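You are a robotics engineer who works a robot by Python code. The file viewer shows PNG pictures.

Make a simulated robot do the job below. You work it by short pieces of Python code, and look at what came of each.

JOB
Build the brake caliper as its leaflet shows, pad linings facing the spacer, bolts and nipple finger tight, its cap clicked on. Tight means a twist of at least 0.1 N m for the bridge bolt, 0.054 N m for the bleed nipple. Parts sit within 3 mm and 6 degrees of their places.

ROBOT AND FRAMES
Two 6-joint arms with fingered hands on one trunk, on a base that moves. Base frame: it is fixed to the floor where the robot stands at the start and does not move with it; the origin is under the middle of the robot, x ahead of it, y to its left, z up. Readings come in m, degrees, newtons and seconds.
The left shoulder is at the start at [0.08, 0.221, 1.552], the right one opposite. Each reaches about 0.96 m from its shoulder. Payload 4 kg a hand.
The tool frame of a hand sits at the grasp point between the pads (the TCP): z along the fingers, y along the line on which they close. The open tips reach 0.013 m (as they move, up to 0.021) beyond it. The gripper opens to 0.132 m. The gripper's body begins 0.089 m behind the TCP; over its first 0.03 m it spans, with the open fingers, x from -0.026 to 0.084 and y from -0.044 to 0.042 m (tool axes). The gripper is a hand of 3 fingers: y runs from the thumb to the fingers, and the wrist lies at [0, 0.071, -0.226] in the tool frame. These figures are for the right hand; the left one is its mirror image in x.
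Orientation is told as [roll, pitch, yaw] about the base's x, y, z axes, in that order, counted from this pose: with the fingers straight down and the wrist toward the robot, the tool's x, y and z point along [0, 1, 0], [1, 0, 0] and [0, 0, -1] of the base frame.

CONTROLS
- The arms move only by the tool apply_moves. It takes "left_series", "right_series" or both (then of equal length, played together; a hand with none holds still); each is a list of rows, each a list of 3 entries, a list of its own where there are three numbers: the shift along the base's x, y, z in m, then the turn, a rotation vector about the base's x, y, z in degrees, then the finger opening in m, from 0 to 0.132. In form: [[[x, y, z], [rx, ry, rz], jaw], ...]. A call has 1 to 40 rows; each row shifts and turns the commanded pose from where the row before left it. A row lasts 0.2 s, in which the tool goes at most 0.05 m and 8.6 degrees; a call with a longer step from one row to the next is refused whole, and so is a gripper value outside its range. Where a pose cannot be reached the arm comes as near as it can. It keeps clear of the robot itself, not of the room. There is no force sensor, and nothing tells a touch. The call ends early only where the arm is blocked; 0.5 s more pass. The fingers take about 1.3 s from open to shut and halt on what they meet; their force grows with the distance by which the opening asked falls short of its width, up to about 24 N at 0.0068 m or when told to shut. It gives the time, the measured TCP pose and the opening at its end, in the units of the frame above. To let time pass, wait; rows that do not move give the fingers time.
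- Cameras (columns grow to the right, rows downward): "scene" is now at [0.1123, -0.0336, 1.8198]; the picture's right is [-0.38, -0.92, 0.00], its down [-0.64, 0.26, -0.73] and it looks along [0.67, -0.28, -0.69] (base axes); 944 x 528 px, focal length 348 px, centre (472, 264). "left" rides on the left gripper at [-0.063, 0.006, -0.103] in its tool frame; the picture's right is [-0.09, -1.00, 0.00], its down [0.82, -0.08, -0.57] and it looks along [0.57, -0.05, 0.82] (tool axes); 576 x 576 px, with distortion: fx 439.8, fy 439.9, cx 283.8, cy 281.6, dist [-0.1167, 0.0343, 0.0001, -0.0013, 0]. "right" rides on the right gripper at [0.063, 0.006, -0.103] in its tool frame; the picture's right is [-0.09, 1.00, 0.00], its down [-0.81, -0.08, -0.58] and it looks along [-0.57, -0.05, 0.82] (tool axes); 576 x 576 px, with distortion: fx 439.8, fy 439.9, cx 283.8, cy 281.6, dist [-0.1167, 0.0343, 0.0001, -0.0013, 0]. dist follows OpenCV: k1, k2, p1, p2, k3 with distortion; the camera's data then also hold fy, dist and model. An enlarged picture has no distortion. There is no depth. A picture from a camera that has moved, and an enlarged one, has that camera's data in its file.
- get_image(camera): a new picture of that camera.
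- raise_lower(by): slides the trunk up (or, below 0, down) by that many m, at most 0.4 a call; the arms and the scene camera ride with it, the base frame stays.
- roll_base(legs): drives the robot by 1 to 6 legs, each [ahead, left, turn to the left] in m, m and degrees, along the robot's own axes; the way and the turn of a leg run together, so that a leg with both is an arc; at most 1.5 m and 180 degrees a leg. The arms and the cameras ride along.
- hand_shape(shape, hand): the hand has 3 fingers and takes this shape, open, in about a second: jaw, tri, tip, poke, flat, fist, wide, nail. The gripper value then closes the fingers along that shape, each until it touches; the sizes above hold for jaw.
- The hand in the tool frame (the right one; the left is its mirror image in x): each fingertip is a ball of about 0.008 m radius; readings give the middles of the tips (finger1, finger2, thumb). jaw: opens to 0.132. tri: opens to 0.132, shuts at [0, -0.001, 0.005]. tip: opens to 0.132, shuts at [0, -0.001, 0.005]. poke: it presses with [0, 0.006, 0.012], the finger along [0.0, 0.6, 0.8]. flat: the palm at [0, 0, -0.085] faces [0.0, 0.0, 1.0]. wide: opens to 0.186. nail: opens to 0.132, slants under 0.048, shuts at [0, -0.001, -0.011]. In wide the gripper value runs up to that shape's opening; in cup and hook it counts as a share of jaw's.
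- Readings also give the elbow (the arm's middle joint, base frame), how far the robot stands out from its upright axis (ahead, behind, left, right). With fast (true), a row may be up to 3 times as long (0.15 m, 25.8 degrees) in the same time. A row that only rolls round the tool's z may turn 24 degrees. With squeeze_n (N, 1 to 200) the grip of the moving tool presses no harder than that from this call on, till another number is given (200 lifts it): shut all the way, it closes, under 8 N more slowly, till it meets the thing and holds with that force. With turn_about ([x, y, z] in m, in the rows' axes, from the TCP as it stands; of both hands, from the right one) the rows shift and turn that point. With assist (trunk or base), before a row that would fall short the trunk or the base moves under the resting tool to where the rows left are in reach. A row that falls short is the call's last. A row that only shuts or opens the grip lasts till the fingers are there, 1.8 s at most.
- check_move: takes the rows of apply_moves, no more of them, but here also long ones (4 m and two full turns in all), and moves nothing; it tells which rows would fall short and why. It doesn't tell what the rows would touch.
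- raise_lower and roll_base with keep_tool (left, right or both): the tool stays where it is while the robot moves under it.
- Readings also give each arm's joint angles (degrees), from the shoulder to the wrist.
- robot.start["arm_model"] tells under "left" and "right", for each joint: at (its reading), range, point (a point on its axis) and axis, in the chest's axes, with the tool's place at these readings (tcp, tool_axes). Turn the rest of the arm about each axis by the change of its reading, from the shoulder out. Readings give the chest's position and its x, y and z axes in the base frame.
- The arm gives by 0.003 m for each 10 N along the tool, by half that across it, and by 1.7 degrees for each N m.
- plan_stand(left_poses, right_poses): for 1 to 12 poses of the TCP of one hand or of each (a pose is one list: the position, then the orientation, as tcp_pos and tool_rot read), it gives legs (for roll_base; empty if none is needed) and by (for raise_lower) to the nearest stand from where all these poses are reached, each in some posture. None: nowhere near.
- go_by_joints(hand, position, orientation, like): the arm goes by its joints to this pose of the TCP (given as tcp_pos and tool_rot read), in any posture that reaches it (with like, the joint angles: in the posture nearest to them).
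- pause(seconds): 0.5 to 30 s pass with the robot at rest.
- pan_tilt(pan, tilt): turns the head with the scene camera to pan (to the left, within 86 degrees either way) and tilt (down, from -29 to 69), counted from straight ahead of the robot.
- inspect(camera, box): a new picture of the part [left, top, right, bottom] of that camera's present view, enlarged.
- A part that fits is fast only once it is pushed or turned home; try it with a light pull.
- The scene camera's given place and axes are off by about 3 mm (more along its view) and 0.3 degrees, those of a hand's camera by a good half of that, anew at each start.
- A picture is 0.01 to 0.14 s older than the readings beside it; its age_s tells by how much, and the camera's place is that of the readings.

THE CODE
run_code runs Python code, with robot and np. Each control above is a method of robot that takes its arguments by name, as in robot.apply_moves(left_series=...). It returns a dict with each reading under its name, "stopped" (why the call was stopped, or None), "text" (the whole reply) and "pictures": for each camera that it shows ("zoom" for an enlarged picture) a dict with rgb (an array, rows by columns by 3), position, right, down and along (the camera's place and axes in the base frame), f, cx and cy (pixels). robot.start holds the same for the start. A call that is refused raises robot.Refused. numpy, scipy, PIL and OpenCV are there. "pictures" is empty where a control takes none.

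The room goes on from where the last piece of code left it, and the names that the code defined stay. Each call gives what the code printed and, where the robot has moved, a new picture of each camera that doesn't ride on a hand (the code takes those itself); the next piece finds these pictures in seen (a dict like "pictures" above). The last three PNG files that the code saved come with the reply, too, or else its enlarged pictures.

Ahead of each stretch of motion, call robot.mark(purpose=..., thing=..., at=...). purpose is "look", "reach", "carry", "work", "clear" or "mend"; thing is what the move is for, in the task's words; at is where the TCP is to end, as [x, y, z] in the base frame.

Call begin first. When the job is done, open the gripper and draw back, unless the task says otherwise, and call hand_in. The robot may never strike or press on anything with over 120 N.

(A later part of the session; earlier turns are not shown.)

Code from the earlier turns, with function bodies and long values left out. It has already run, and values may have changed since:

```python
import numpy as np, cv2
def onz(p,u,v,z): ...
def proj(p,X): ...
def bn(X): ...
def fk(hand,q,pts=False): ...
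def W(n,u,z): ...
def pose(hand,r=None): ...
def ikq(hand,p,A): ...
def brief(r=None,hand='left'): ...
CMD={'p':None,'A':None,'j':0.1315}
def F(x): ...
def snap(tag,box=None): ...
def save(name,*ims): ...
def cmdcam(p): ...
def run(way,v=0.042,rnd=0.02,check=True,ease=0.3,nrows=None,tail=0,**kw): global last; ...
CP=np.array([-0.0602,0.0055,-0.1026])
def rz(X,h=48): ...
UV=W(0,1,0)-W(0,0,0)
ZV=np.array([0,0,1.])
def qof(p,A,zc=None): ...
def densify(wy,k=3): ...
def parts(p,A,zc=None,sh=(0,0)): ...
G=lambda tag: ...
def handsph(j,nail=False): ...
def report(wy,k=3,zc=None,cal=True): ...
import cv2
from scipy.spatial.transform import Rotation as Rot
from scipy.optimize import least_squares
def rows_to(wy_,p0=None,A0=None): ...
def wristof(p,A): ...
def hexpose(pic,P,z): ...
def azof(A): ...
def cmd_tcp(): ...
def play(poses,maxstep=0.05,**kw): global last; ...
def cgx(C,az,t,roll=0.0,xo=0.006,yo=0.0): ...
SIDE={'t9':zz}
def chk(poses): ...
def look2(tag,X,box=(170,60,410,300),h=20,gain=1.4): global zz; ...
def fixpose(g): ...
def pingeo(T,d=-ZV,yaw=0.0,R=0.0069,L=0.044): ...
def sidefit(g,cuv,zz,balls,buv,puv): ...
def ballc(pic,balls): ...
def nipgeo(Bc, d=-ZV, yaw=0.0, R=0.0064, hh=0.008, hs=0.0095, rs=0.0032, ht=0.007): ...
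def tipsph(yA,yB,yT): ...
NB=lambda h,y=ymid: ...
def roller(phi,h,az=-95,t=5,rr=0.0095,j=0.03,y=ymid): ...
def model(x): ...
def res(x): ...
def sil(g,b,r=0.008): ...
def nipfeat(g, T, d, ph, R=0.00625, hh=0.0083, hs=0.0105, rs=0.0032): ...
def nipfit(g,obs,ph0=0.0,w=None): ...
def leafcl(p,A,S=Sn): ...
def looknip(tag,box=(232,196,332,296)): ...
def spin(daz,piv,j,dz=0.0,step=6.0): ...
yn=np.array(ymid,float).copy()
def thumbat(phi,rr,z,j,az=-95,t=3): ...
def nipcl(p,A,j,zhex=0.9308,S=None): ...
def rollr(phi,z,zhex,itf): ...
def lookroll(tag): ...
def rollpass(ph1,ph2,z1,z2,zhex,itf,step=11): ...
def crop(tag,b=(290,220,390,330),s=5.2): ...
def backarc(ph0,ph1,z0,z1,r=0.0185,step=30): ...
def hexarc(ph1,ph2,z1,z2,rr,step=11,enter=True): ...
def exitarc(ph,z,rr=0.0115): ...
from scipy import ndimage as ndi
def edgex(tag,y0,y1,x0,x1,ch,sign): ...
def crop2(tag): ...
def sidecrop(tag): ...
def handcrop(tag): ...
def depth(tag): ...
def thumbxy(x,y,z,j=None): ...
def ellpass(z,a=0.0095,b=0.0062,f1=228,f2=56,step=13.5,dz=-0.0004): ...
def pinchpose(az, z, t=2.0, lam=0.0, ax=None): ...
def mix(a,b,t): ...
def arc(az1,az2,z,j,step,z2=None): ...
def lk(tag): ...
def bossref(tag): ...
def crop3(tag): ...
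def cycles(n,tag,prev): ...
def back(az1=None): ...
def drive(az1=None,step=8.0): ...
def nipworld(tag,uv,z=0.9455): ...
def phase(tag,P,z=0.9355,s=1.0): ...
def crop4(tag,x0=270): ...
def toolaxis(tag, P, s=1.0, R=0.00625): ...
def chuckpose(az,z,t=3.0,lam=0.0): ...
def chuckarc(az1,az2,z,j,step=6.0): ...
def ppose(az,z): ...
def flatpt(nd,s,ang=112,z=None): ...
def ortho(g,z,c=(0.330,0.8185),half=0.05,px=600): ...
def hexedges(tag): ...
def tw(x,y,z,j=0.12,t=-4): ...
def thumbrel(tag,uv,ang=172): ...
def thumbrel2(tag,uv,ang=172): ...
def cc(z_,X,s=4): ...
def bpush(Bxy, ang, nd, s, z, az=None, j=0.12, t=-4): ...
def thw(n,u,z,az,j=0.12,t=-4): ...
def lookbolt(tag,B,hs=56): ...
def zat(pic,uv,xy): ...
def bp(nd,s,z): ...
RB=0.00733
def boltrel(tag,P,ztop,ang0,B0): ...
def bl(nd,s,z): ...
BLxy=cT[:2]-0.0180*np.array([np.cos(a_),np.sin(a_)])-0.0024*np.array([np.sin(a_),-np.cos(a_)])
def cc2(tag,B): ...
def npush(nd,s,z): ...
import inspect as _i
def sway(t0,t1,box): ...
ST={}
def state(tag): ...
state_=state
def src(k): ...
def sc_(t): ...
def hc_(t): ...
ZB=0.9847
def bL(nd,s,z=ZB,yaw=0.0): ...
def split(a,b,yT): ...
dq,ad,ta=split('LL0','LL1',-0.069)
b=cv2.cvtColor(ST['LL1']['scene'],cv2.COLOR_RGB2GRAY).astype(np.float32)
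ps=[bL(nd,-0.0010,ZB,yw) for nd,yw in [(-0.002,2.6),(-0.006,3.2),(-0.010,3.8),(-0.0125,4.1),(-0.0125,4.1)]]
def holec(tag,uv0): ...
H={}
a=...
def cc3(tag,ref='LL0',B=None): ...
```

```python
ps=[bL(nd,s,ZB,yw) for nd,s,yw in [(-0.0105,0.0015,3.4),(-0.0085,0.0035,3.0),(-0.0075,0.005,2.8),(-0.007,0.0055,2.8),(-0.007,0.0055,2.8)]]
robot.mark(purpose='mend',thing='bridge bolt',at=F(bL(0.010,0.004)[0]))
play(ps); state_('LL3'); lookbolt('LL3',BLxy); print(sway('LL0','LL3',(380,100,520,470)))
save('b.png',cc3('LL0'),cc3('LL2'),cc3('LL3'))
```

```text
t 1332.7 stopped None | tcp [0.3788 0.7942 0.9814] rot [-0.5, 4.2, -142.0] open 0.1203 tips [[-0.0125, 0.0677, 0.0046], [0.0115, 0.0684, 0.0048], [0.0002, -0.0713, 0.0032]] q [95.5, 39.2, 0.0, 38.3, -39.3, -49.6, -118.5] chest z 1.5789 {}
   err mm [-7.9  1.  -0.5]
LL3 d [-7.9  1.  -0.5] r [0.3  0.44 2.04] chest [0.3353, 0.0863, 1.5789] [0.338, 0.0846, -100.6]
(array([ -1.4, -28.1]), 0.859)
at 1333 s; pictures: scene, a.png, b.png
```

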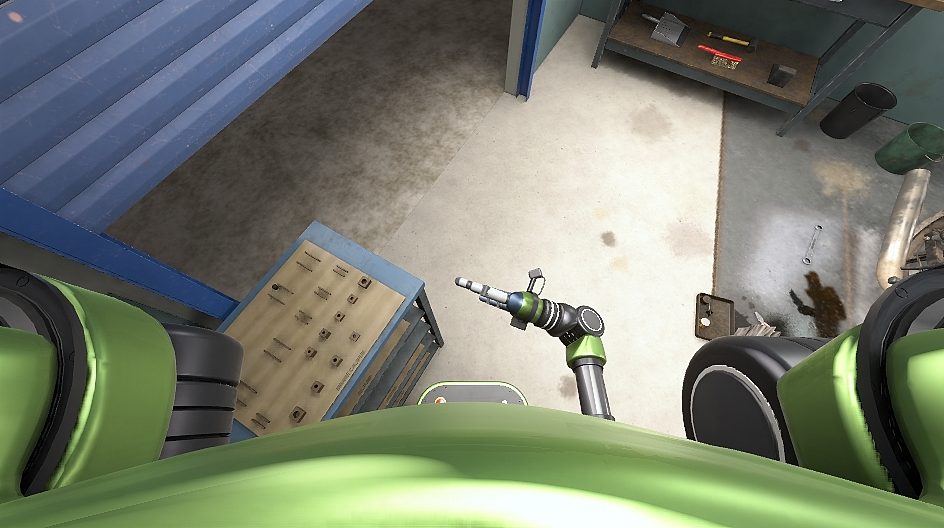

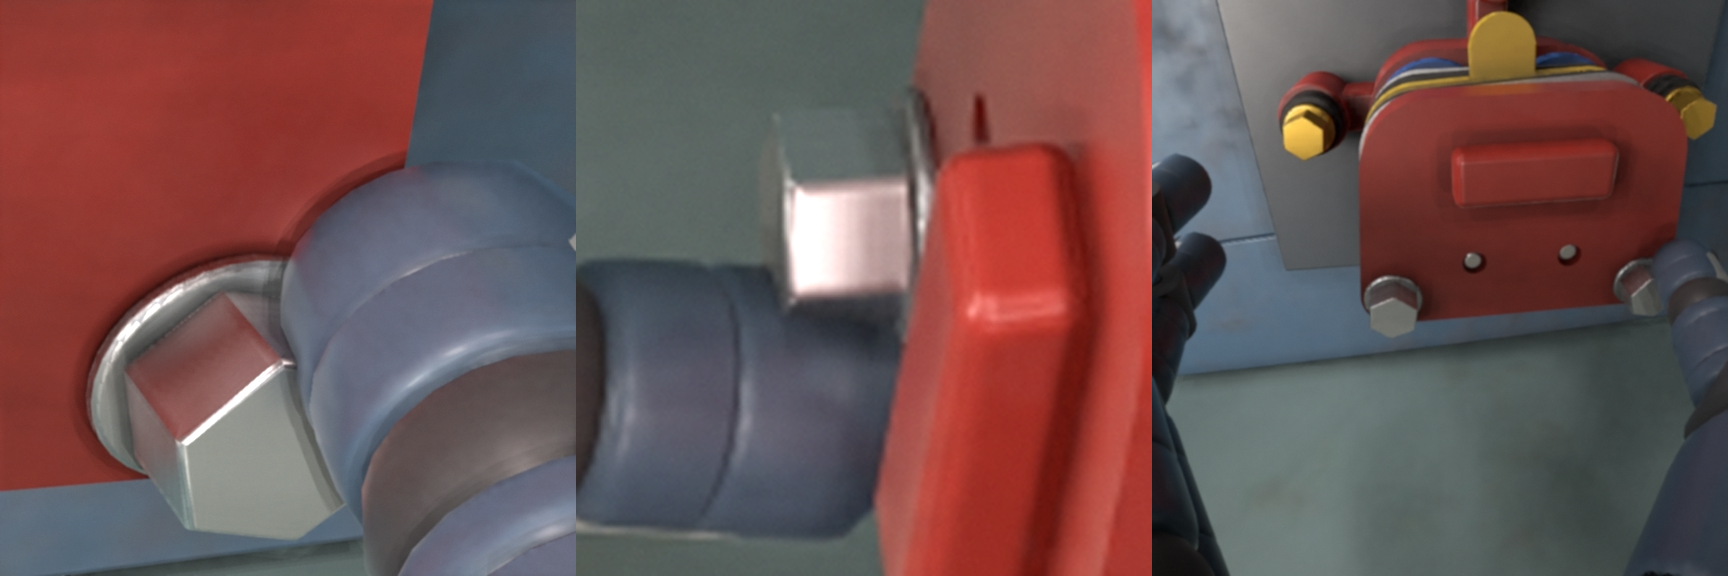

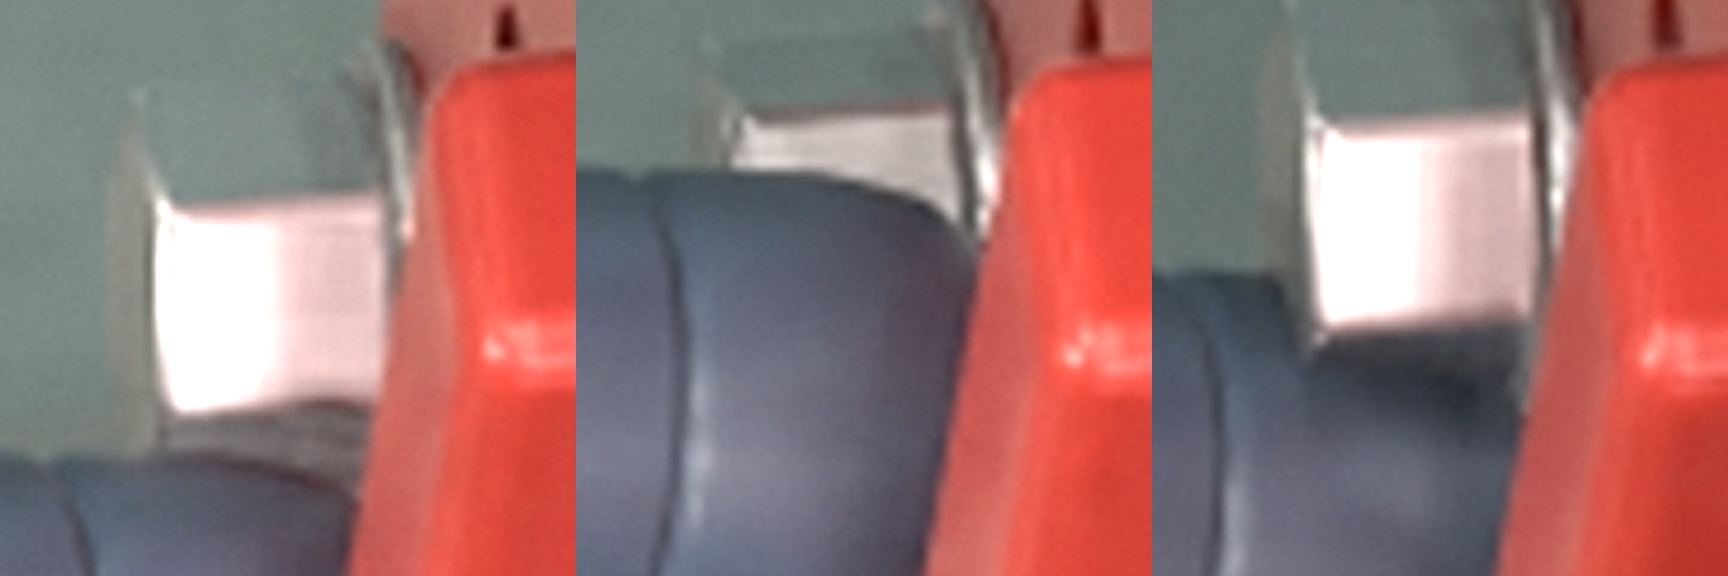

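```python
print(boltrel('LL3',[(278,362),(183,446),(196,530),(298,538)],0.9871,166,BLxy))
def simpinch(xf,ex,ang0,ang1,T,c=0.3,Fy=14.5,AF=12.7,kc=7.0,ka=1.7,mu=1.0,hold=0.5,dt=0.0005):
    # hex fixed, flats' normals at 90+60k deg; hand angle th: its y axis points to 90+th. ang = degrees past the aligned pose (clockwise)
    R=AF/np.sqrt(3); V=np.array([[R*np.cos(a),R*np.sin(a)] for a in np.radians(np.arange(0,360,60))])
    def con(p):
        best=None
        for i in range(6):
            a,b=V[i],V[(i+1)%6]; t=np.clip((p-a)@(b-a)/((b-a)@(b-a)),0,1); q=a+t*(b-a); d=np.linalg.norm(p-q)
            if best is None or d<best[0]: best=(d,q)
        d,q=best; return max(0,8-d)*kc,(p-q)/d,q
    L=AF+16-2*2.4; al=np.degrees(np.arcsin(xf/L))   # line from thumb to finger is clockwise of y by al when xf>0 (x = right of y)
    y=np.array([-1,1.])*np.sqrt(L*L-144)/2; h=np.zeros(2); out=[]; Pp=None; vf=np.zeros((2,2))
    for k in range(int((T+hold)/dt)):
        s=min(1,k*dt/T); s=s*s*(3-2*s); an=ang0+(ang1-ang0)*s; th=np.radians(al-an)
        ey=np.array([-np.sin(th),np.cos(th)]); exv=np.array([np.cos(th),np.sin(th)])
        P=[h+exv*(ex-xf/2)+ey*y[0],h+exv*(ex+xf/2)+ey*y[1]]; Fs=[]; tq=0
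        for i in range(2):
            f,n_,q=con(P[i]); t_=np.array([-n_[1],n_[0]])
            if Pp is not None: vf[i]+=((P[i]-Pp[i])/dt-vf[i])*0.05
            ft=-np.clip(c*(vf[i]@t_),-mu*f,mu*f); Fi=f*n_+ft*t_; Fs.append(Fi); tq+=q[0]*Fi[1]-q[1]*Fi[0]
        Pp=P
        y[0]+=dt*(Fy+Fs[0]@ey)/0.25; y[1]+=dt*(-Fy+Fs[1]@ey)/0.25
        h+=dt*(exv*((Fs[0]+Fs[1])@exv)-ka*h)/0.35
        out.append((an,tq/1000,h@exv,y[1]-y[0]))
    return np.array(out)
for xf in (-12,12):
    for ex in (0,0.7,1.5):
        for T,c in ((1.5,0.1),(0.4,0.1),(0.4,0.6)):
            o=simpinch(xf,ex,0,25,T,c,dt=0.002); i=o[:,1].argmax()
            print('xf',xf,'ex',ex,'T',T,'c',c,'peak %.3f at %.0f; end %.3f min %.3f shift %.1f'%(o[i,1],o[i,0],o[-1,1],o[50:,1].min(),o[-1,2]))
```

```text
{'res': 0.27, 'axis': array([0.4039, 0.8587]), 'flat': 166.0, 'normal': 11.2, 'lever': 4.3, 'below_top': 1.5}
xf -12 ex 0 T 1.5 c 0.1 peak 0.171 at 19; end 0.026 min 0.003 shift -0.0
xf -12 ex 0 T 0.4 c 0.1 peak 0.194 at 20; end 0.026 min 0.026 shift 0.0
xf -12 ex 0 T 0.4 c 0.6 peak 0.278 at 24; end 0.036 min 0.036 shift -0.0
xf -12 ex 0.7 T 1.5 c 0.1 peak 0.127 at 15; end -0.048 min -0.078 shift 2.0
xf -12 ex 0.7 T 0.4 c 0.1 peak 0.157 at 17; end -0.021 min -0.078 shift 6.3
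xf -12 ex 0.7 T 0.4 c 0.6 peak 0.262 at 21; end -0.061 min -0.061 shift 3.6
xf -12 ex 1.5 T 1.5 c 0.1 peak 0.087 at 11; end -0.040 min -0.081 shift 0.8
xf -12 ex 1.5 T 0.4 c 0.1 peak 0.119 at 13; end -0.029 min -0.074 shift 4.2
xf -12 ex 1.5 T 0.4 c 0.6 peak 0.222 at 18; end -0.075 min -0.075 shift 3.9
xf 12 ex 0 T 1.5 c 0.1 peak 0.116 at 19; end 0.067 min 0.003 shift 0.0
xf 12 ex 0 T 0.4 c 0.1 peak 0.138 at 19; end 0.067 min 0.037 shift 0.0
xf 12 ex 0 T 0.4 c 0.6 peak 0.236 at 19; end 0.067 min 0.067 shift 0.0
xf 12 ex 0.7 T 1.5 c 0.1 peak 0.096 at 15; end 0.036 min -0.033 shift 2.2
xf 12 ex 0.7 T 0.4 c 0.1 peak 0.118 at 15; end 0.011 min -0.027 shift 6.2
xf 12 ex 0.7 T 0.4 c 0.6 peak 0.221 at 17; end 0.012 min 0.012 shift 2.1
xf 12 ex 1.5 T 1.5 c 0.1 peak 0.072 at 11; end 0.048 min -0.044 shift 0.3
xf 12 ex 1.5 T 0.4 c 0.1 peak 0.094 at 12; end -0.014 min -0.032 shift 5.1
xf 12 ex 1.5 T 0.4 c 0.6 peak 0.200 at 16; end 0.002 min -0.013 shift 2.7
at 1333 s; pictures: none, as the robot has not moved
```

```python
BN=np.array([0.4020,0.8575])
def pz(B,az,z,j,t=6.5,roll=-2,xo=0.006): return cgx(W(B[0],B[1],z),az,t,roll,xo,0.0)+(j,)
way=[bL(0.004,0.0065,0.9850,1.0),bL(0.013,0.007,0.989,0.5),bL(0.012,0.009,1.006,1.0)]
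pe=pz(BN,-104,0.9975,0.018)
mid=(0.45*way[-1][0]+0.55*pe[0]+0.008*ZV,mix(way[-1][:2],pe[:2],0.55)[1],0.062)
way+= [mid,pe]
ds=densify(way,3)
yN=np.array(yn,float).copy(); print(yn)
report(way,3,cal=False); print([np.round(bn(p+A@np.array([0,-j/2-0.009,0.002])),3).tolist() for p,A,j in ds[3::2]]); print([np.round(bn(p+A@np.array([0.012,j/2+0.008,0.004])),3).tolist() for p,A,j in ds[3::2]])
print(robot.check_move(left_series=rows_to(ds))['text'][:60])
```

```text
[ 0.355   0.819   0.9329 -0.0045]
q6 [48, 48, 49, 49, 50, 51, 51, 52, 53, 52, 49, None, None, None, None]
D [702, 701, 700, 698, 696, 694, 691, 688, 686, 697, 710, None, None, None, None]
fore [74, 72, 71, 69, 68, 66, 68, 70, 72, 79, 93, None, None, None, None]
[[0.389, 0.864, 0.986], [0.383, 0.865, 0.989], [0.384, 0.867, 1.0], [0.388, 0.869, 1.006], [0.394, 0.871, 1.007], [0.398, 0.875, 1.0]]
[[0.374, 0.728, 0.975], [0.369, 0.729, 0.977], [0.369, 0.73, 0.989], [0.375, 0.751, 0.999], [0.388, 0.792, 1.007], [0.398, 0.824, 1.002]]
left hand would fall short: row 13, 14, 15 (row 13: the arm
at 1333 s; pictures: scene
```

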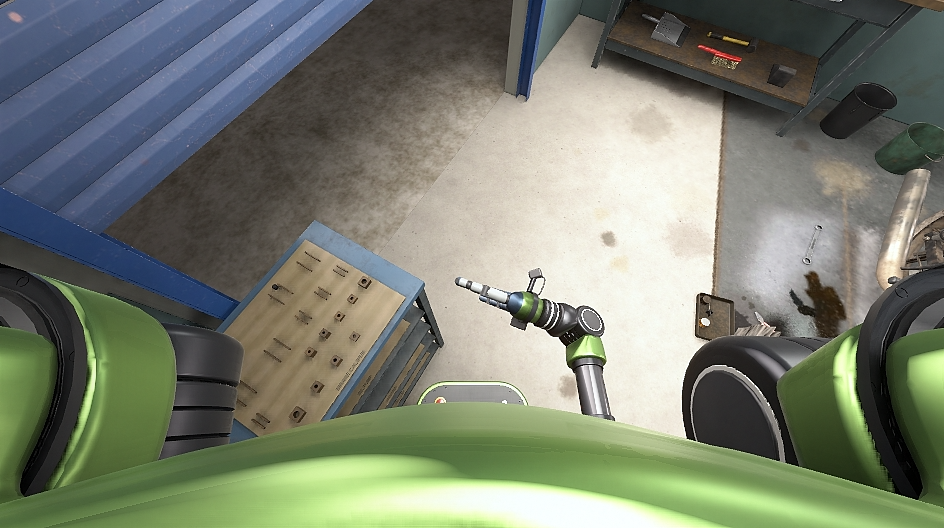

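```python
BRN=np.array([0.3975,0.7810])
for nm,B,azs in [('L',BN,(-104,-121,-164,-181)),('R',BRN,(-76,-93,-136,-153))]:
    for az in azs:
        s=''
        for t in (6.5,4):
            for zc in (None,1.54):
                p_,A_,j_=pz(B,az,0.9835,0.018,t); o=parts(p_,A_,zc)
                s+=' | t%s zc%s '%(t,zc)+('None' if o is None else 'D%d q6 %d cl %d'%(o['D']*1000,o['q6'],min(o['fore'],o['wr'],o['hand'])*1000))
        q=qof(p_,A_)
        print(nm,az,s,'leaf',int(leafcl(p_,A_,handsph(j_))[0]*1000),'wn',round(wristof(p_,A_)[0],3),None if q is None else np.round(q[[4,6]]))
```

```text
L -104  | t6.5 zcNone None | t6.5 zc1.54 None | t4 zcNone None | t4 zc1.54 None leaf 118 wn 0.391 None
L -121  | t6.5 zcNone None | t6.5 zc1.54 None | t4 zcNone None | t4 zc1.54 None leaf 125 wn 0.376 None
L -164  | t6.5 zcNone None | t6.5 zc1.54 None | t4 zcNone None | t4 zc1.54 None leaf 125 wn 0.35 None
L -181  | t6.5 zcNone None | t6.5 zc1.54 None | t4 zcNone None | t4 zc1.54 None leaf 122 wn 0.347 None
R -76  | t6.5 zcNone None | t6.5 zc1.54 None | t4 zcNone None | t4 zc1.54 D719 q6 66 cl 110 leaf 118 wn 0.413 None
R -93  | t6.5 zcNone None | t6.5 zc1.54 D711 q6 61 cl 89 | t4 zcNone None | t4 zc1.54 D706 q6 62 cl 85 leaf 116 wn 0.397 None
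R -136  | t6.5 zcNone D715 q6 40 cl 90 | t6.5 zc1.54 D696 q6 51 cl 62 | t4 zcNone D707 q6 41 cl 78 | t4 zc1.54 D688 q6 50 cl 56 leaf 135 wn 0.36 [  -8. -171.]
R -153  | t6.5 zcNone D715 q6 40 cl 87 | t6.5 zc1.54 D696 q6 51 cl 58 | t4 zcNone D707 q6 41 cl 73 | t4 zc1.54 D688 q6 50 cl 50 leaf 128 wn 0.35 [  9. 162.]
at 1333 s; pictures: none, as the robot has not moved
```

```python
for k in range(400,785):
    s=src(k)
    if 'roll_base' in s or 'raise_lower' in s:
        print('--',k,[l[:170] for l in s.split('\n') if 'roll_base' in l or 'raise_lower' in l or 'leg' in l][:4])
NN=np.array([0.3165,0.8235])
tests=[('L-104',pz(BN,-104,0.9835,0.018)),('L-121',pz(BN,-121,0.9835,0.018)),('R-76',pz(BRN,-76,0.9835,0.018)),('R-93',pz(BRN,-93,0.9835,0.018)),('R-136',pz(BRN,-136,0.9835,0.018)),('R-153',pz(BRN,-153,0.9835,0.018)),('nip',pz(NN,-100,0.953,0.01,3,0)),('cap',pz(np.array([0.355,0.231]),-100,0.901,0.01,3,0)),('cap120',pz(np.array([0.355,0.231]),-120,0.901,0.01,3,0))]
for du,dn,zc in [(0.08,0,None),(0.10,0,None),(0.12,0,None),(0.14,0,None),(0.10,0,1.55),(0.10,0.015,None)]:
    s=''
    for nm,(p_,A_,j_) in tests:
        o=parts(p_,A_,zc,sh=(dn,du)); s+=' %s:'%nm+('None' if o is None else '%d/%d/%d'%(o['D']*1000,o['q6'],min(o['fore'],o['wr'],o['hand'])*1000))
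    print(du,dn,zc,s)
```

```text
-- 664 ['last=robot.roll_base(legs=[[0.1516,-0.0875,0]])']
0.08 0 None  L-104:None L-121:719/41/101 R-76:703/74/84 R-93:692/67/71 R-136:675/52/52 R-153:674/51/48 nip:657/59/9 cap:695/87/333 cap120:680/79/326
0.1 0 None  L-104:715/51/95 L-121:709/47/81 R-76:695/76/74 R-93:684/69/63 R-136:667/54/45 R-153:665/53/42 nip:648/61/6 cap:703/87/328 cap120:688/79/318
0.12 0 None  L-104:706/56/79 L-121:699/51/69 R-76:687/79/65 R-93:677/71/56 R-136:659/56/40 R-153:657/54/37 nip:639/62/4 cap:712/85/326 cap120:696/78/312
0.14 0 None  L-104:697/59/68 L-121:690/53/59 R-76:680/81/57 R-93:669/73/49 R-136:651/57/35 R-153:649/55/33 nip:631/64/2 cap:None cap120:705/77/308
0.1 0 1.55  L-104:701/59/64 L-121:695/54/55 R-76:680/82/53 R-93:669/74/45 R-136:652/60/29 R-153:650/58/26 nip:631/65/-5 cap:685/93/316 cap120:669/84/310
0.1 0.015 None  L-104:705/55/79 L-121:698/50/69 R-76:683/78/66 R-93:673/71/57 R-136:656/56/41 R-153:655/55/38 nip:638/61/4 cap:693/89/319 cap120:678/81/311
at 1333 s; pictures: none, as the robot has not moved
```

```python
way=way[:3]+[(mid[0]+0.004*ZV-0.006*UV,mid[1],0.062)]
robot.mark(purpose='clear',thing='bridge bolt',at=F(way[-1][0]))
ok=run(way,v=0.025,tail=1)
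if ok:
    robot.mark(purpose='reach',thing='bridge bolt',at=F(pe[0]))
    last=robot.roll_base(legs=[[-0.0953,0.055,0]],keep_tool='left'); brief(); print(last['robot x, y, heading'])
    r_=cmd_tcp(); print(np.round(bn(r_[0][0]),4),np.round(bn(CMD['p']),4))
    tb=np.array([bn(x) for x in r_[1]]); e=tb[1]-tb[0]; print('cmd az',np.degrees(np.arctan2(e[1],e[0]))-90,azof(CMD['A']),azof(pose('left')[1]))
    g=snap('LP0'); save('a.png',np.clip(g['rgb']*1.3,0,255).astype(np.uint8),rz(W(0.39,0.82,0.97),60)['rgb'])
```

```text
t 1334.4 stopped None | tcp [0.3849 0.8263 1.0146] rot [-1.5, -1.8, -143.4] open 0.0893 tips [[-0.0124, 0.0413, 0.0047], [0.0119, 0.0402, 0.0049], [-0.0003, -0.0631, 0.005]] q [99.2, 50.3, 0.0, 24.8, -31.9, -48.4, -126.6] chest z 1.5784 {}
   err mm (n,u,z) [ 0.  -0.2  0.2] rows 5
t 1337.5 stopped None | tcp [0.3852 0.8255 1.0139] rot [-1.5, -1.6, -143.3] open 0.0617 tips [[-0.0124, 0.0391, 0.0048], [0.0121, 0.0385, 0.0045], [0.0003, -0.0398, 0.004]] q [90.5, 31.5, 0.0, 58.9, -30.5, -66.0, -127.3] chest z 1.5786 {}
[0.4065, 0.1714, -100.4]
[0.385  0.8264 1.0145] [0.3849 0.8265 1.0144]
cmd az -102.94752724790874 -103.00896294002699 -102.80000000000001
at 1337 s; pictures: scene, a.png
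```

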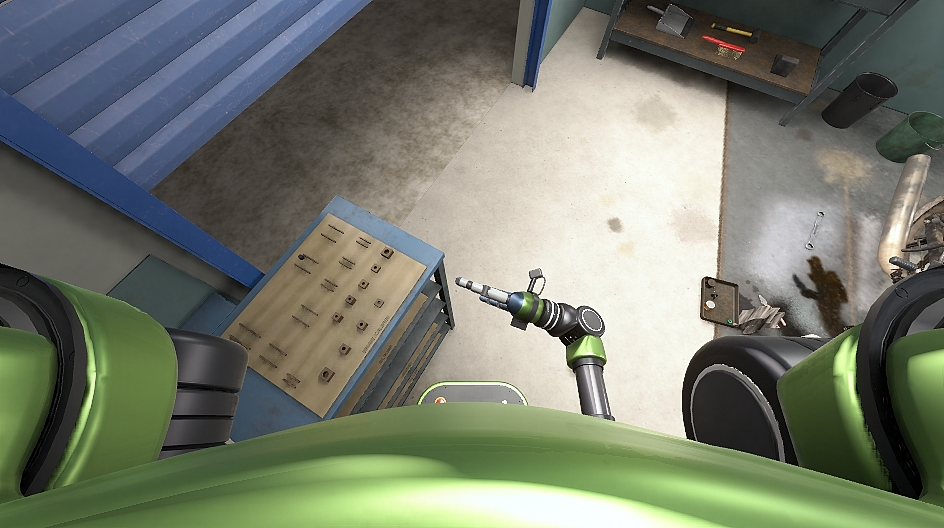

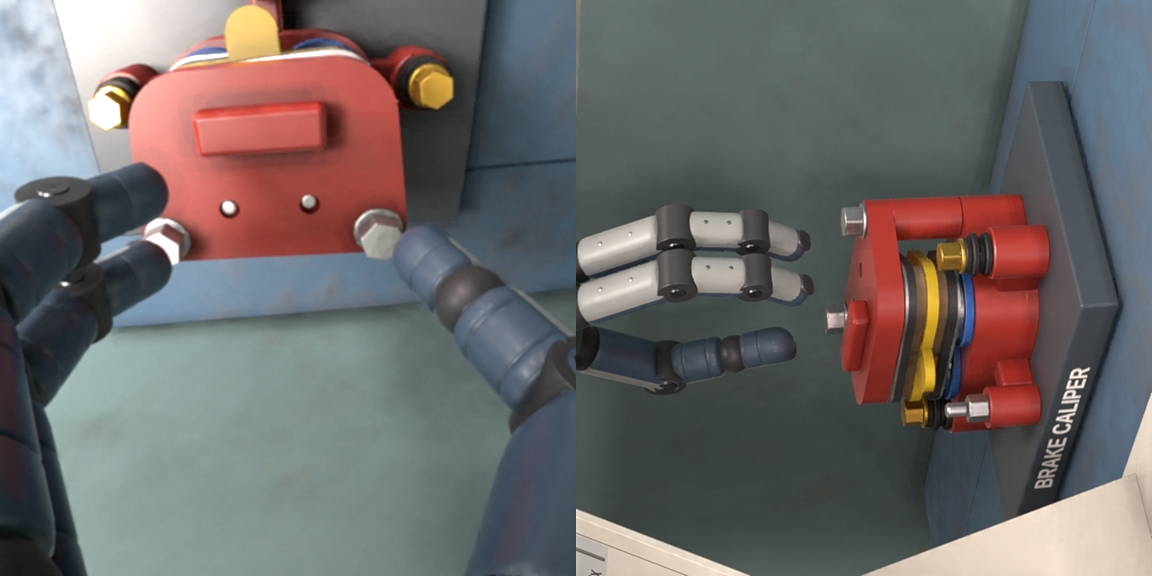

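```python
gl=snap('LP0 L',(330,188,430,288)); gr=snap('LP0 R',(118,190,218,290))
save('a.png',np.clip(gl['rgb']*1.1,0,255).astype(np.uint8),np.clip(gr['rgb']*1.0,0,255).astype(np.uint8))
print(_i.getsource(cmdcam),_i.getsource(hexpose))
```

```text
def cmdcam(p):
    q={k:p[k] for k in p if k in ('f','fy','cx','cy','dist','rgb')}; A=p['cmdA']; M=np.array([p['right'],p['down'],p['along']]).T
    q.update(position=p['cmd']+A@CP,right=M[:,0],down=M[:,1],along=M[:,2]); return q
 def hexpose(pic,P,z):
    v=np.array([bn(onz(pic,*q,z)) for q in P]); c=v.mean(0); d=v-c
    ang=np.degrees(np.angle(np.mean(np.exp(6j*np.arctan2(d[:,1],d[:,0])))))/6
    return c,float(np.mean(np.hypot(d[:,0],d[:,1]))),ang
at 1337 s; pictures: a.png
```

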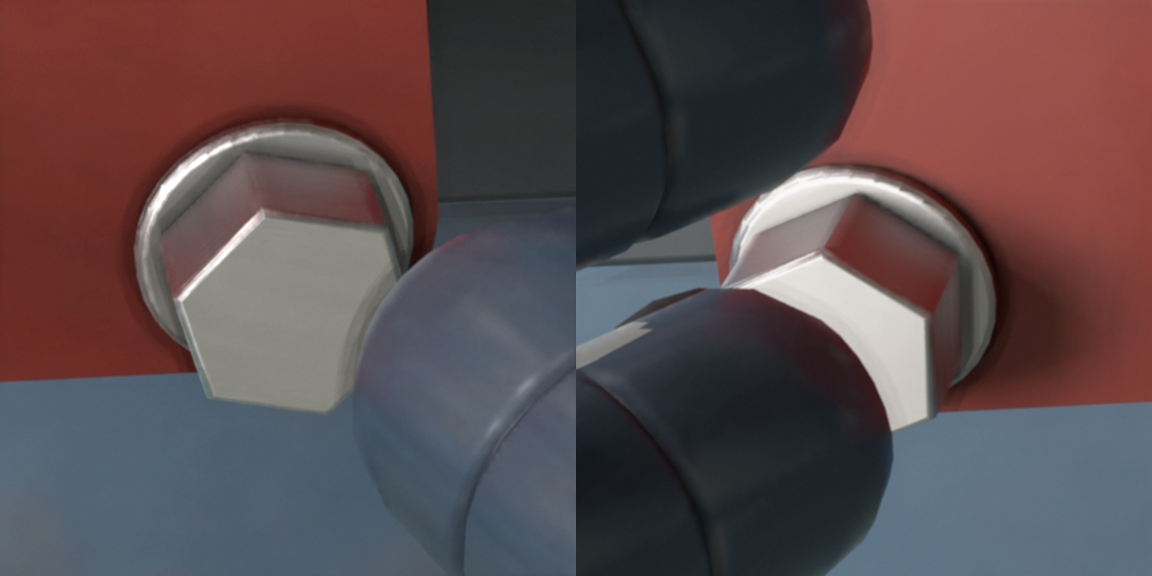

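```python
def hexm(tag,P,ang0,B0,ztop=0.9871,free=False,R=None):
    R=RB if R is None else R
    g=fixpose(G(tag))
    def vv(z): return np.array([bn(onz(g,x,y,z)) for x,y in P])[:,:2]
    def res(x):
        d=vv(x[3] if free else ztop)-x[:2]; a=np.arctan2(d[:,1],d[:,0]); k_=np.round((a-x[2])/(np.pi/3)); b=x[2]+k_*np.pi/3
        return (d-R*np.c_[np.cos(b),np.sin(b)]).ravel()*1000
    v=vv(ztop); r0=least_squares(lambda c:np.hypot(*(v-c).T)-R,B0,x_scale=1e-3); d=v-r0.x; a0=np.angle(np.sum(np.exp(6j*np.arctan2(d[:,1],d[:,0]))))/6
    r=least_squares(res,[*r0.x,a0,ztop],x_scale=[1e-3,1e-3,0.1,1e-3]); ph=(np.degrees(r.x[2])+30-ang0+30)%60-30+ang0
    z=r.x[3] if free else ztop; X=W(r.x[0],r.x[1],z); tl_=g['A'].T@(X-g['tcp'])
    return dict(res=round(float(np.abs(r.fun).max()),2),axis=np.round(r.x[:2],4),z=round(float(z),4),flat=round(float(ph),1),tool=np.round(tl_*1000,1),cmdaxis=np.round(bn(g['cmd']+g['cmdA']@tl_),4))
PL=[(263,211),(176,301),(209,397),(328,412),(386,227)]; PR=[(824-576,250),(928-576,314),(932-576,417),(727-576,287)]
for fr in (False,True):
    print(hexm('LP0 L',PL,166,BN,free=fr)); print(hexm('LP0 R',PR,134,BRN,free=fr))
h_=np.array([holec('LP0',u_) for u_ in [(229,208),(309,203)]]); e=h_[1]-h_[0]; print(h_,np.degrees(np.arctan2(e[1],e[0])))
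for t in H: e=H[t][1]-H[t][0]; print(t,np.degrees(np.arctan2(e[1],e[0])))
```

```text
{'res': 0.15, 'axis': array([0.3994, 0.8563]), 'z': 0.9871, 'flat': 164.8, 'tool': array([ 10.6, -34.6,  26.1]), 'cmdaxis': array([0.4023, 0.8571, 0.987 ])}
{'res': 0.29, 'axis': array([0.3938, 0.7801]), 'z': 0.9871, 'flat': 134.8, 'tool': array([22.3, 40.9, 28. ]), 'cmdaxis': array([0.3967, 0.781 , 0.9872])}
{'res': 0.16, 'axis': array([0.3991, 0.8562]), 'z': 0.9876, 'flat': 164.8, 'tool': array([ 10.3, -34.4,  25.6]), 'cmdaxis': array([0.402 , 0.8571, 0.9875])}
{'res': 0.17, 'axis': array([0.3949, 0.7792]), 'z': 0.985, 'flat': 134.8, 'tool': array([23.5, 41.4, 30.1]), 'cmdaxis': array([0.3977, 0.7801, 0.9851])}
[[0.385  0.8045]
 [0.3862 0.8326]] 87.55097923793383
LL0 90.00900326977161
LL1 89.82356709607154
LL2 89.00285600360543
at 1337 s; pictures: none, as the robot has not moved
```

```python
BN=np.array([0.4021,0.8571]); AZL=-104.5
way=[pz(BN+[-0.002,-0.004],AZL,1.004,0.024,5.5,-1.7),pz(BN,AZL,0.995,0.019),pz(BN,AZL,0.9875,0.019)]
robot.mark(purpose='reach',thing='bridge bolt',at=F(pz(BN,AZL,0.984,0)[0]))
report(way,1,cal=False)
run(way,v=0.014,tail=3)
def lookp(tag,B):
    snap(tag); g=fixpose(G(tag)); c=proj(g,g['tcp']+g['A']@np.array([0.006,0,0.002])).astype(int); g=snap(tag+' z',(int(c[0])-50,int(c[1])-50,int(c[0])+50,int(c[1])+50))
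    X=W(B[0],B[1],0.983); z_=rz(X,16); SIDE[tag]=z_; c=proj(z_,X).astype(int); c=np.clip(c,130,446)
    sc=cv2.resize(np.clip(z_['rgb'][c[1]-130:c[1]+130,c[0]-130:c[0]+130]*1.3,0,255).astype(np.uint8),(576,576),interpolation=cv2.INTER_CUBIC)
    save('a.png',np.clip(g['rgb']*1.3,0,255).astype(np.uint8),sc,np.clip(G(tag)['rgb']*1.2,0,255).astype(np.uint8))
lookp('LP1',BN); state_('LP1')
```

```text
q6 [60, 58, 56]
D [691, 702, 705]
fore [74, 81, 81]
t 1339.6 stopped None | tcp [0.3975 0.8574 0.9918] rot [-2.3, -6.6, -144.9] open 0.0195 tips [[-0.012, 0.0169, 0.0054], [0.012, 0.0168, 0.0046], [-0.0005, -0.0194, 0.004]] q [93.7, 43.5, 0.0, 34.5, -28.0, -56.3, -127.7] chest z 1.5783 {}
   err mm (n,u,z) [ 1.  -1.6  0.1] rows 8
LP1 d [ 1.  -1.6  0.1] r [-0.02  0.31  0.07] chest [0.411, 0.1689, 1.5783] [0.4065, 0.1714, -100.4]
at 1340 s; pictures: scene, a.png
```

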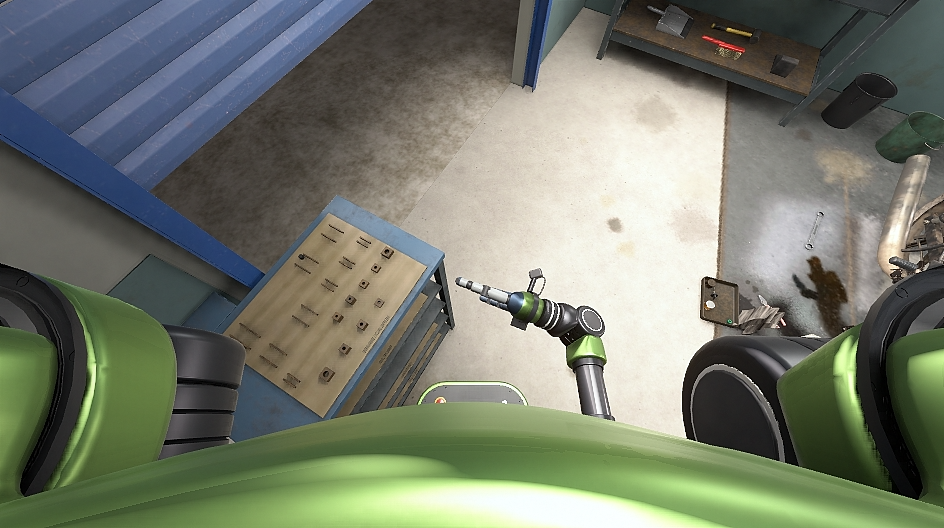

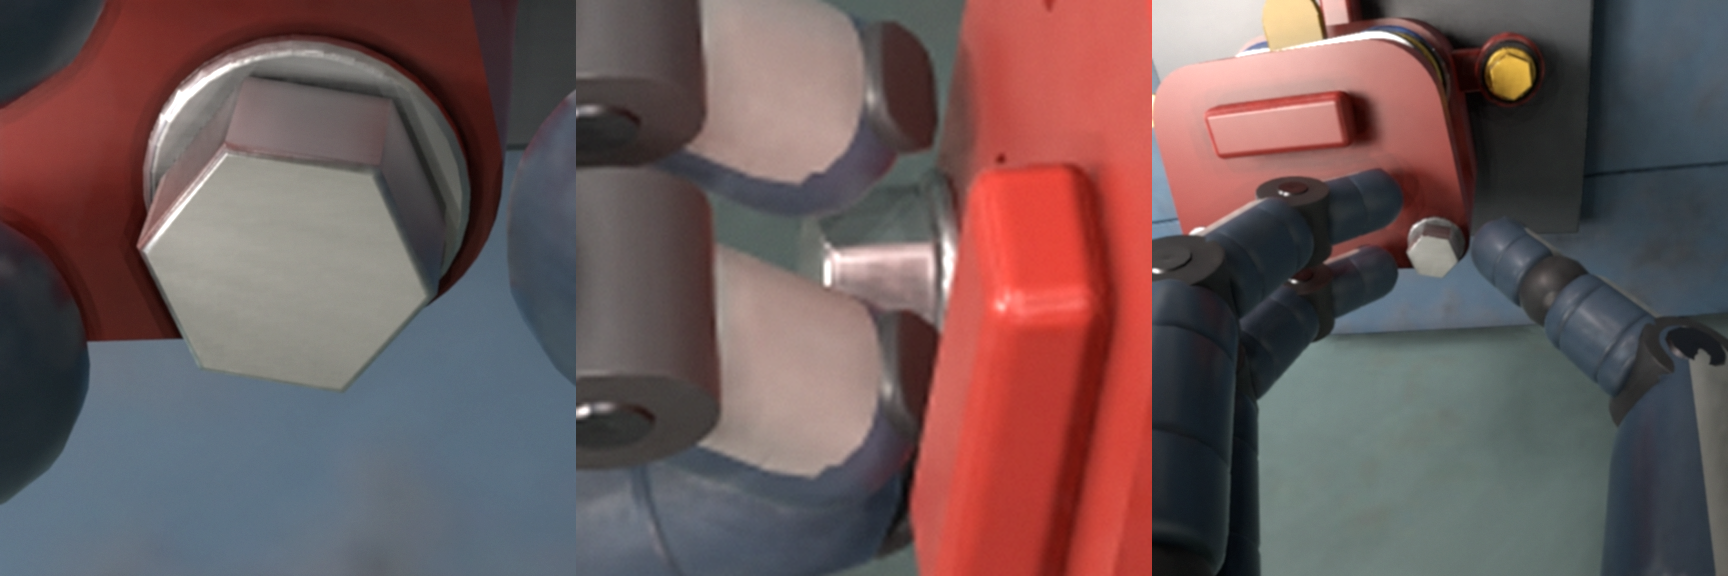

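```python
P1=[(229,149),(142,249),(199,368),(344,391),(431,290),(379,168)]
for fr in (False,True): print(hexm('LP1 z',P1,165,BN,free=fr))
gw=fixpose(snap('LP1 w',(185,150,385,350)))
im=np.clip(gw['rgb']*1.5,0,255).astype(np.uint8).copy()
def ballsil(g,Ct,r=0.008):
    Cw=g['tcp']+g['A']@Ct; d=Cw-g['position']; L=np.linalg.norm(d); d/=L; e1=np.cross(d,[0,0,1.]); e1/=np.linalg.norm(e1); e2=np.cross(d,e1)
    rr=r*np.sqrt(1-(r/L)**2); c=Cw-d*r*r/L
    return np.array([proj(g,c+rr*(np.cos(a)*e1+np.sin(a)*e2)) for a in np.linspace(0,2*np.pi,60)])
for Ct in ([-0.012,0.0172,0.005],[0.012,0.0172,0.005],[0,-0.0188,0.004]):
    for p_ in ballsil(gw,np.array(Ct)): cv2.circle(im,(int(round(p_[0])),int(round(p_[1]))),1,(0,255,0),-1)
save('a.png',cv2.resize(im,(1000,1000),interpolation=cv2.INTER_CUBIC)); print(CP)
```

```text
{'res': 0.25, 'axis': array([0.3993, 0.8557]), 'z': 0.9871, 'flat': 164.4, 'tool': array([5.4, 0.2, 3.1]), 'cmdaxis': array([0.4015, 0.8571, 0.9885])}
{'res': 0.23, 'axis': array([0.3997, 0.8556]), 'z': 0.9862, 'flat': 164.4, 'tool': array([5.9, 0.2, 3.9]), 'cmdaxis': array([0.402 , 0.8569, 0.9876])}
[-0.0602  0.0055 -0.1026]
at 1340 s; pictures: a.png
```

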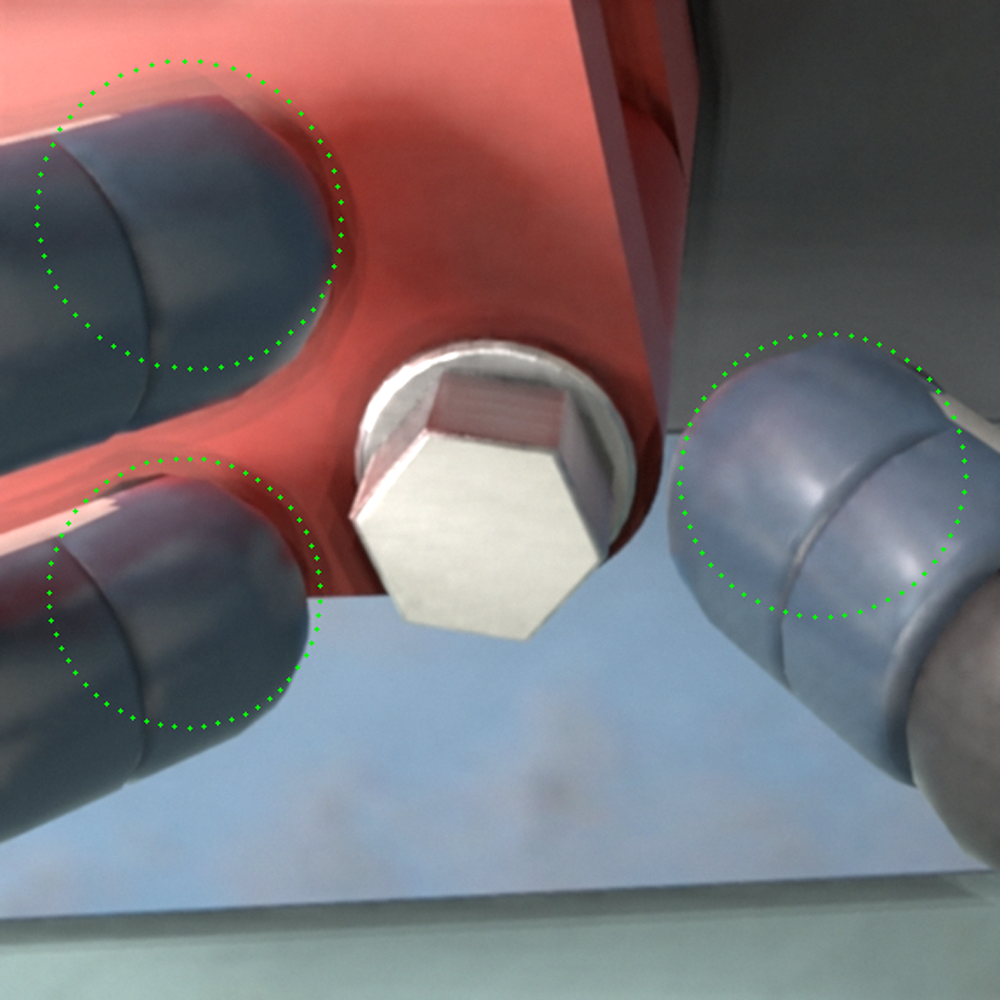

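```python
XO=0.0067; ZC_=0.9843
robot.mark(purpose='work',thing='bridge bolt',at=F(pz(BN,-120,ZC_,0,xo=XO)[0]))
ps=[pz(BN,-105.3,0.9855,0.016,xo=XO),pz(BN,-105.7,ZC_,0.013,xo=XO),pz(BN,-105.7,ZC_,0.013,xo=XO),pz(BN,-105.7,ZC_,0.0,xo=XO),pz(BN,-105.7,ZC_,0.0,xo=XO)]
play(ps,squeeze_n=200); lookp('LP2',BN); state_('LP2')
```

```text
t 1341.4 stopped None | tcp [0.3962 0.8597 0.9883] rot [-2.2, -6.6, -145.9] open 0.0106 tips [[-0.0116, 0.0057, 0.0018], [0.0125, 0.0129, 0.0043], [0.0006, -0.0102, 0.0016]] q [93.9, 43.8, 0.0, 33.5, -27.8, -55.1, -128.5] chest z 1.5782 {}
   err mm [ 0.3  0.4 -0.2]
LP2 d [ 0.3  0.4 -0.2] r [-0.04  0.22  0.28] chest [0.409, 0.1695, 1.5782] [0.4065, 0.1714, -100.4]
at 1341 s; pictures: scene, a.png
```

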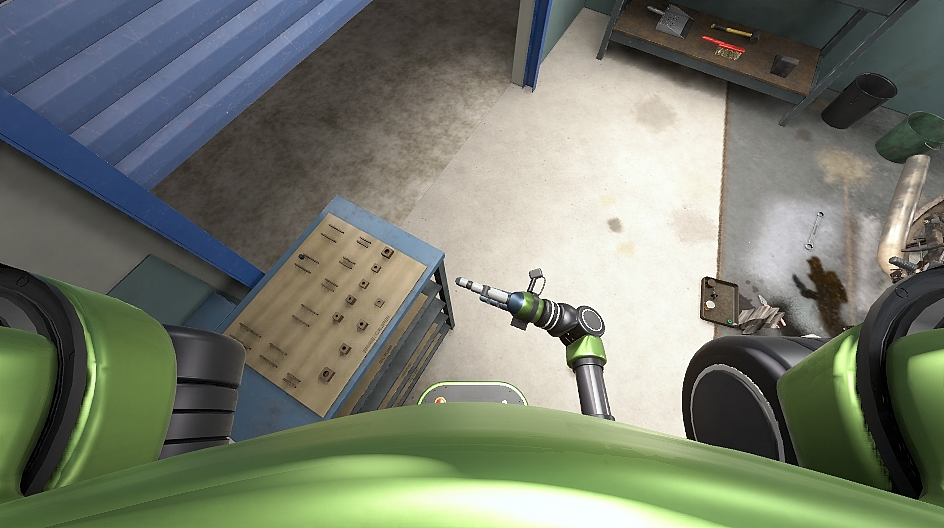

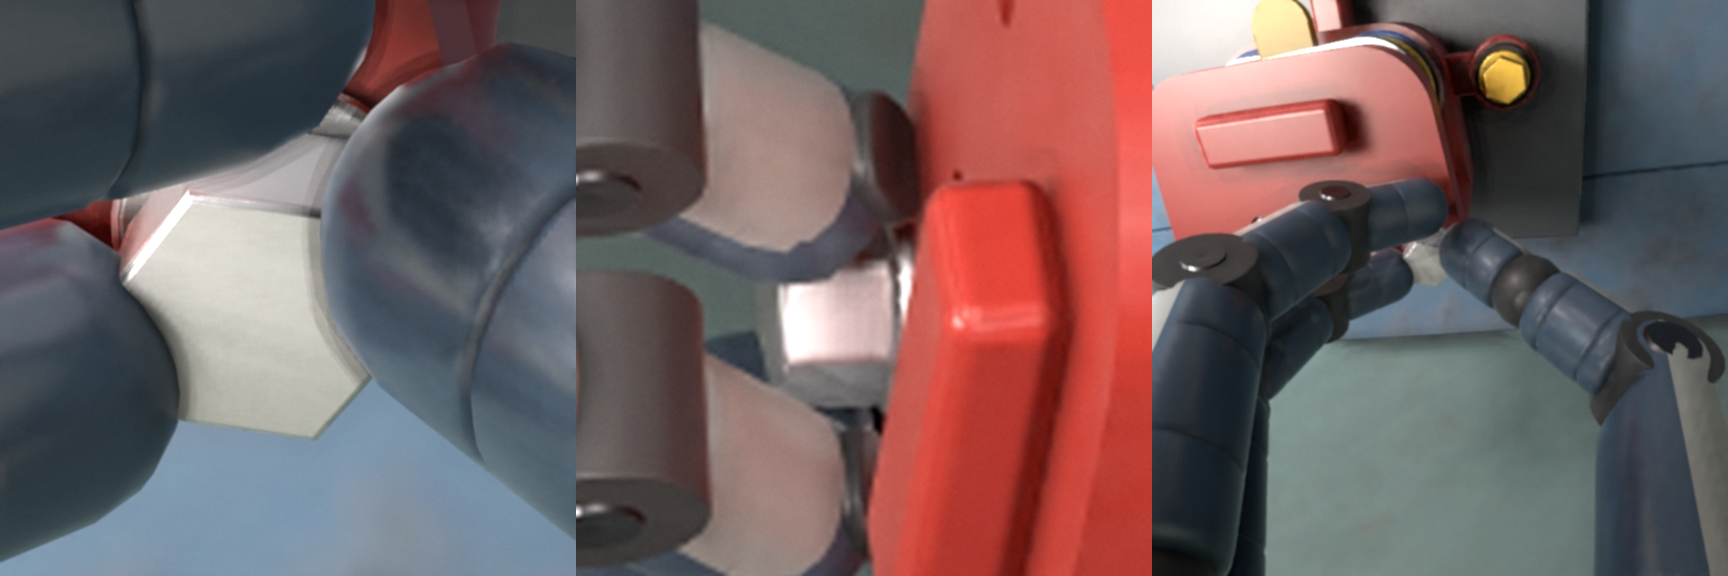

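```python
r=robot.get_image(camera='left'); print([k for k in r.keys()][:40]); print(r.get('left_fingertips'),r.get('left_opening'),r.get('time'))
P2=[(189,193),(122,283),(316,437),(370,376)]
print(hexm('LP2 z',[(189,193),(316,437)]+[(104,301)],165,BN,ztop=0.9865))
def toolrel(tag,P,ztool_h):
    pass
```

```text
['stopped', 'text', 'taken', 'pictures']
None None None
{'res': 0.16, 'axis': array([0.4003, 0.8559]), 'z': 0.9865, 'flat': 164.9, 'tool': array([7.9, 1.7, 2.3]), 'cmdaxis': array([0.4029, 0.8553, 0.9861])}
at 1341 s; pictures: none, as the robot has not moved
```

```python
m=hexm('LP2 z',[(189,193),(316,437),(104,301)],165,BN,free=True); print(m)
if 5.6<m['tool'][0]<7.2:
    ps=[pz(BN,-119.0,ZC_,0.0,xo=XO)]*3
    play(ps,fast=True); lookp('LP3',BN); state_('LP3')
```

```text
{'res': 0.09, 'axis': array([0.3992, 0.8564]), 'z': 0.9885, 'flat': 164.9, 'tool': array([6.6, 1.8, 0.3]), 'cmdaxis': array([0.4017, 0.8558, 0.9882])}
t 1342.6 stopped None | tcp [0.3969 0.8607 0.9887] rot [-2.0, -6.3, -159.1] open 0.0079 tips [[-0.0125, 0.0006, 0.0003], [0.0117, 0.0127, 0.0046], [-0.0001, -0.009, 0.0018]] q [94.7, 41.2, 0.0, 38.4, -20.5, -51.1, -145.1] chest z 1.5782 {}
   err mm [0.3 0.  0.2]
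LP3 d [0.3 0.  0.2] r [ 0.18 -0.1   0.4 ] chest [0.4092, 0.1691, 1.5782] [0.4065, 0.1714, -100.4]
at 1343 s; pictures: scene, a.png
```

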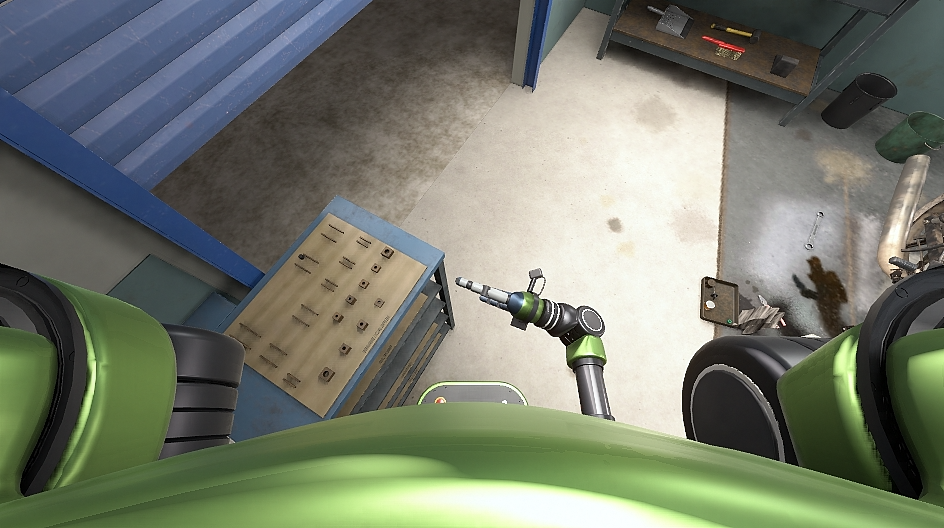

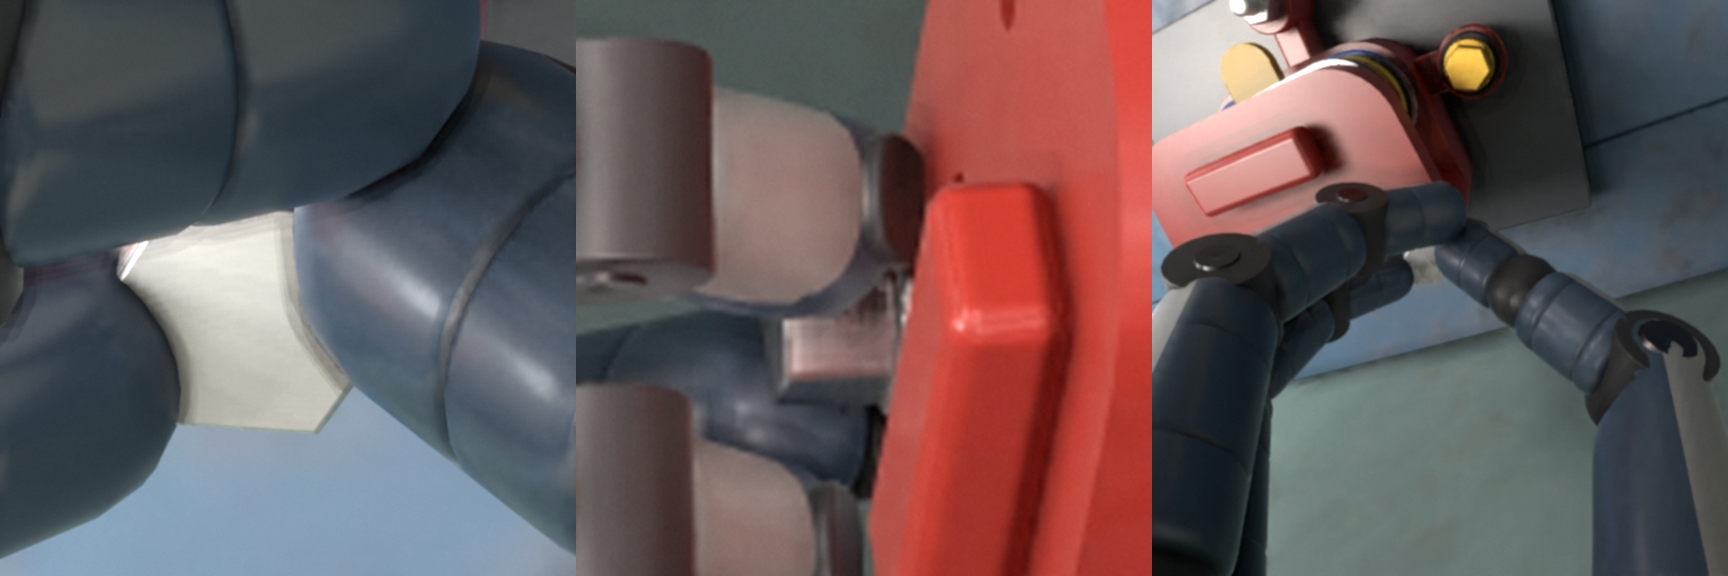

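```python
def relang(tag,p1,p2):
    g=fixpose(G(tag+' z')); zt=(g['tcp']+g['A']@np.array([0.0065,0,0.0003]))[2]
    a,b=onz(g,*p1,zt),onz(g,*p2,zt); e=bn(b)-bn(a); n_=np.degrees(np.arctan2(e[1],e[0]))+90; az=azof(g['A'])
    T=g['tips']; line=np.degrees(np.arctan2(0.012,T[1][1]-T[2][1])); rel=(n_-az-15)%60+15
    return 'flat %.1f  rel to y %.1f  pinch line %.1f  lag %.1f'%((n_-120)%60+120,rel,line,rel-line)
print(relang('LP2',(180,420),(316,437))); print(relang('LP3',(180,422),(318,432)))
ps=[pz(BN,-126.5,ZC_,0.0,xo=XO),pz(BN,-133.0,ZC_,0.0,xo=XO),pz(BN,-133.0,ZC_,0.0,xo=XO),pz(BN,-133.0,ZC_,0.0,xo=XO)]
print(robot.check_move(left_series=rows_to(ps))['text'][:40])
play(ps); lookp('LP4',BN); state_('LP4')
```

```text
flat 165.6  rel to y 31.0  pinch line 27.5  lag 3.6
flat 155.8  rel to y 34.4  pinch line 28.9  lag 5.4
every row is in reach
left fingertips at
t 1343.6 stopped None | tcp [0.398  0.8624 0.9887] rot [-2.1, -6.5, -173.0] open 0.0073 tips [[-0.0117, -0.0009, 0.0005], [0.012, 0.0122, 0.0049], [0.0, -0.0077, 0.0017]] q [95.6, 40.1, 0.0, 40.3, -11.1, -48.2, -163.9] chest z 1.5782 {}
   err mm [0.4 0.5 0.2]
LP4 d [0.4 0.5 0.2] r [0.07 0.07 0.49] chest [0.4094, 0.169, 1.5782] [0.4065, 0.1714, -100.4]
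at 1344 s; pictures: scene, a.png
```

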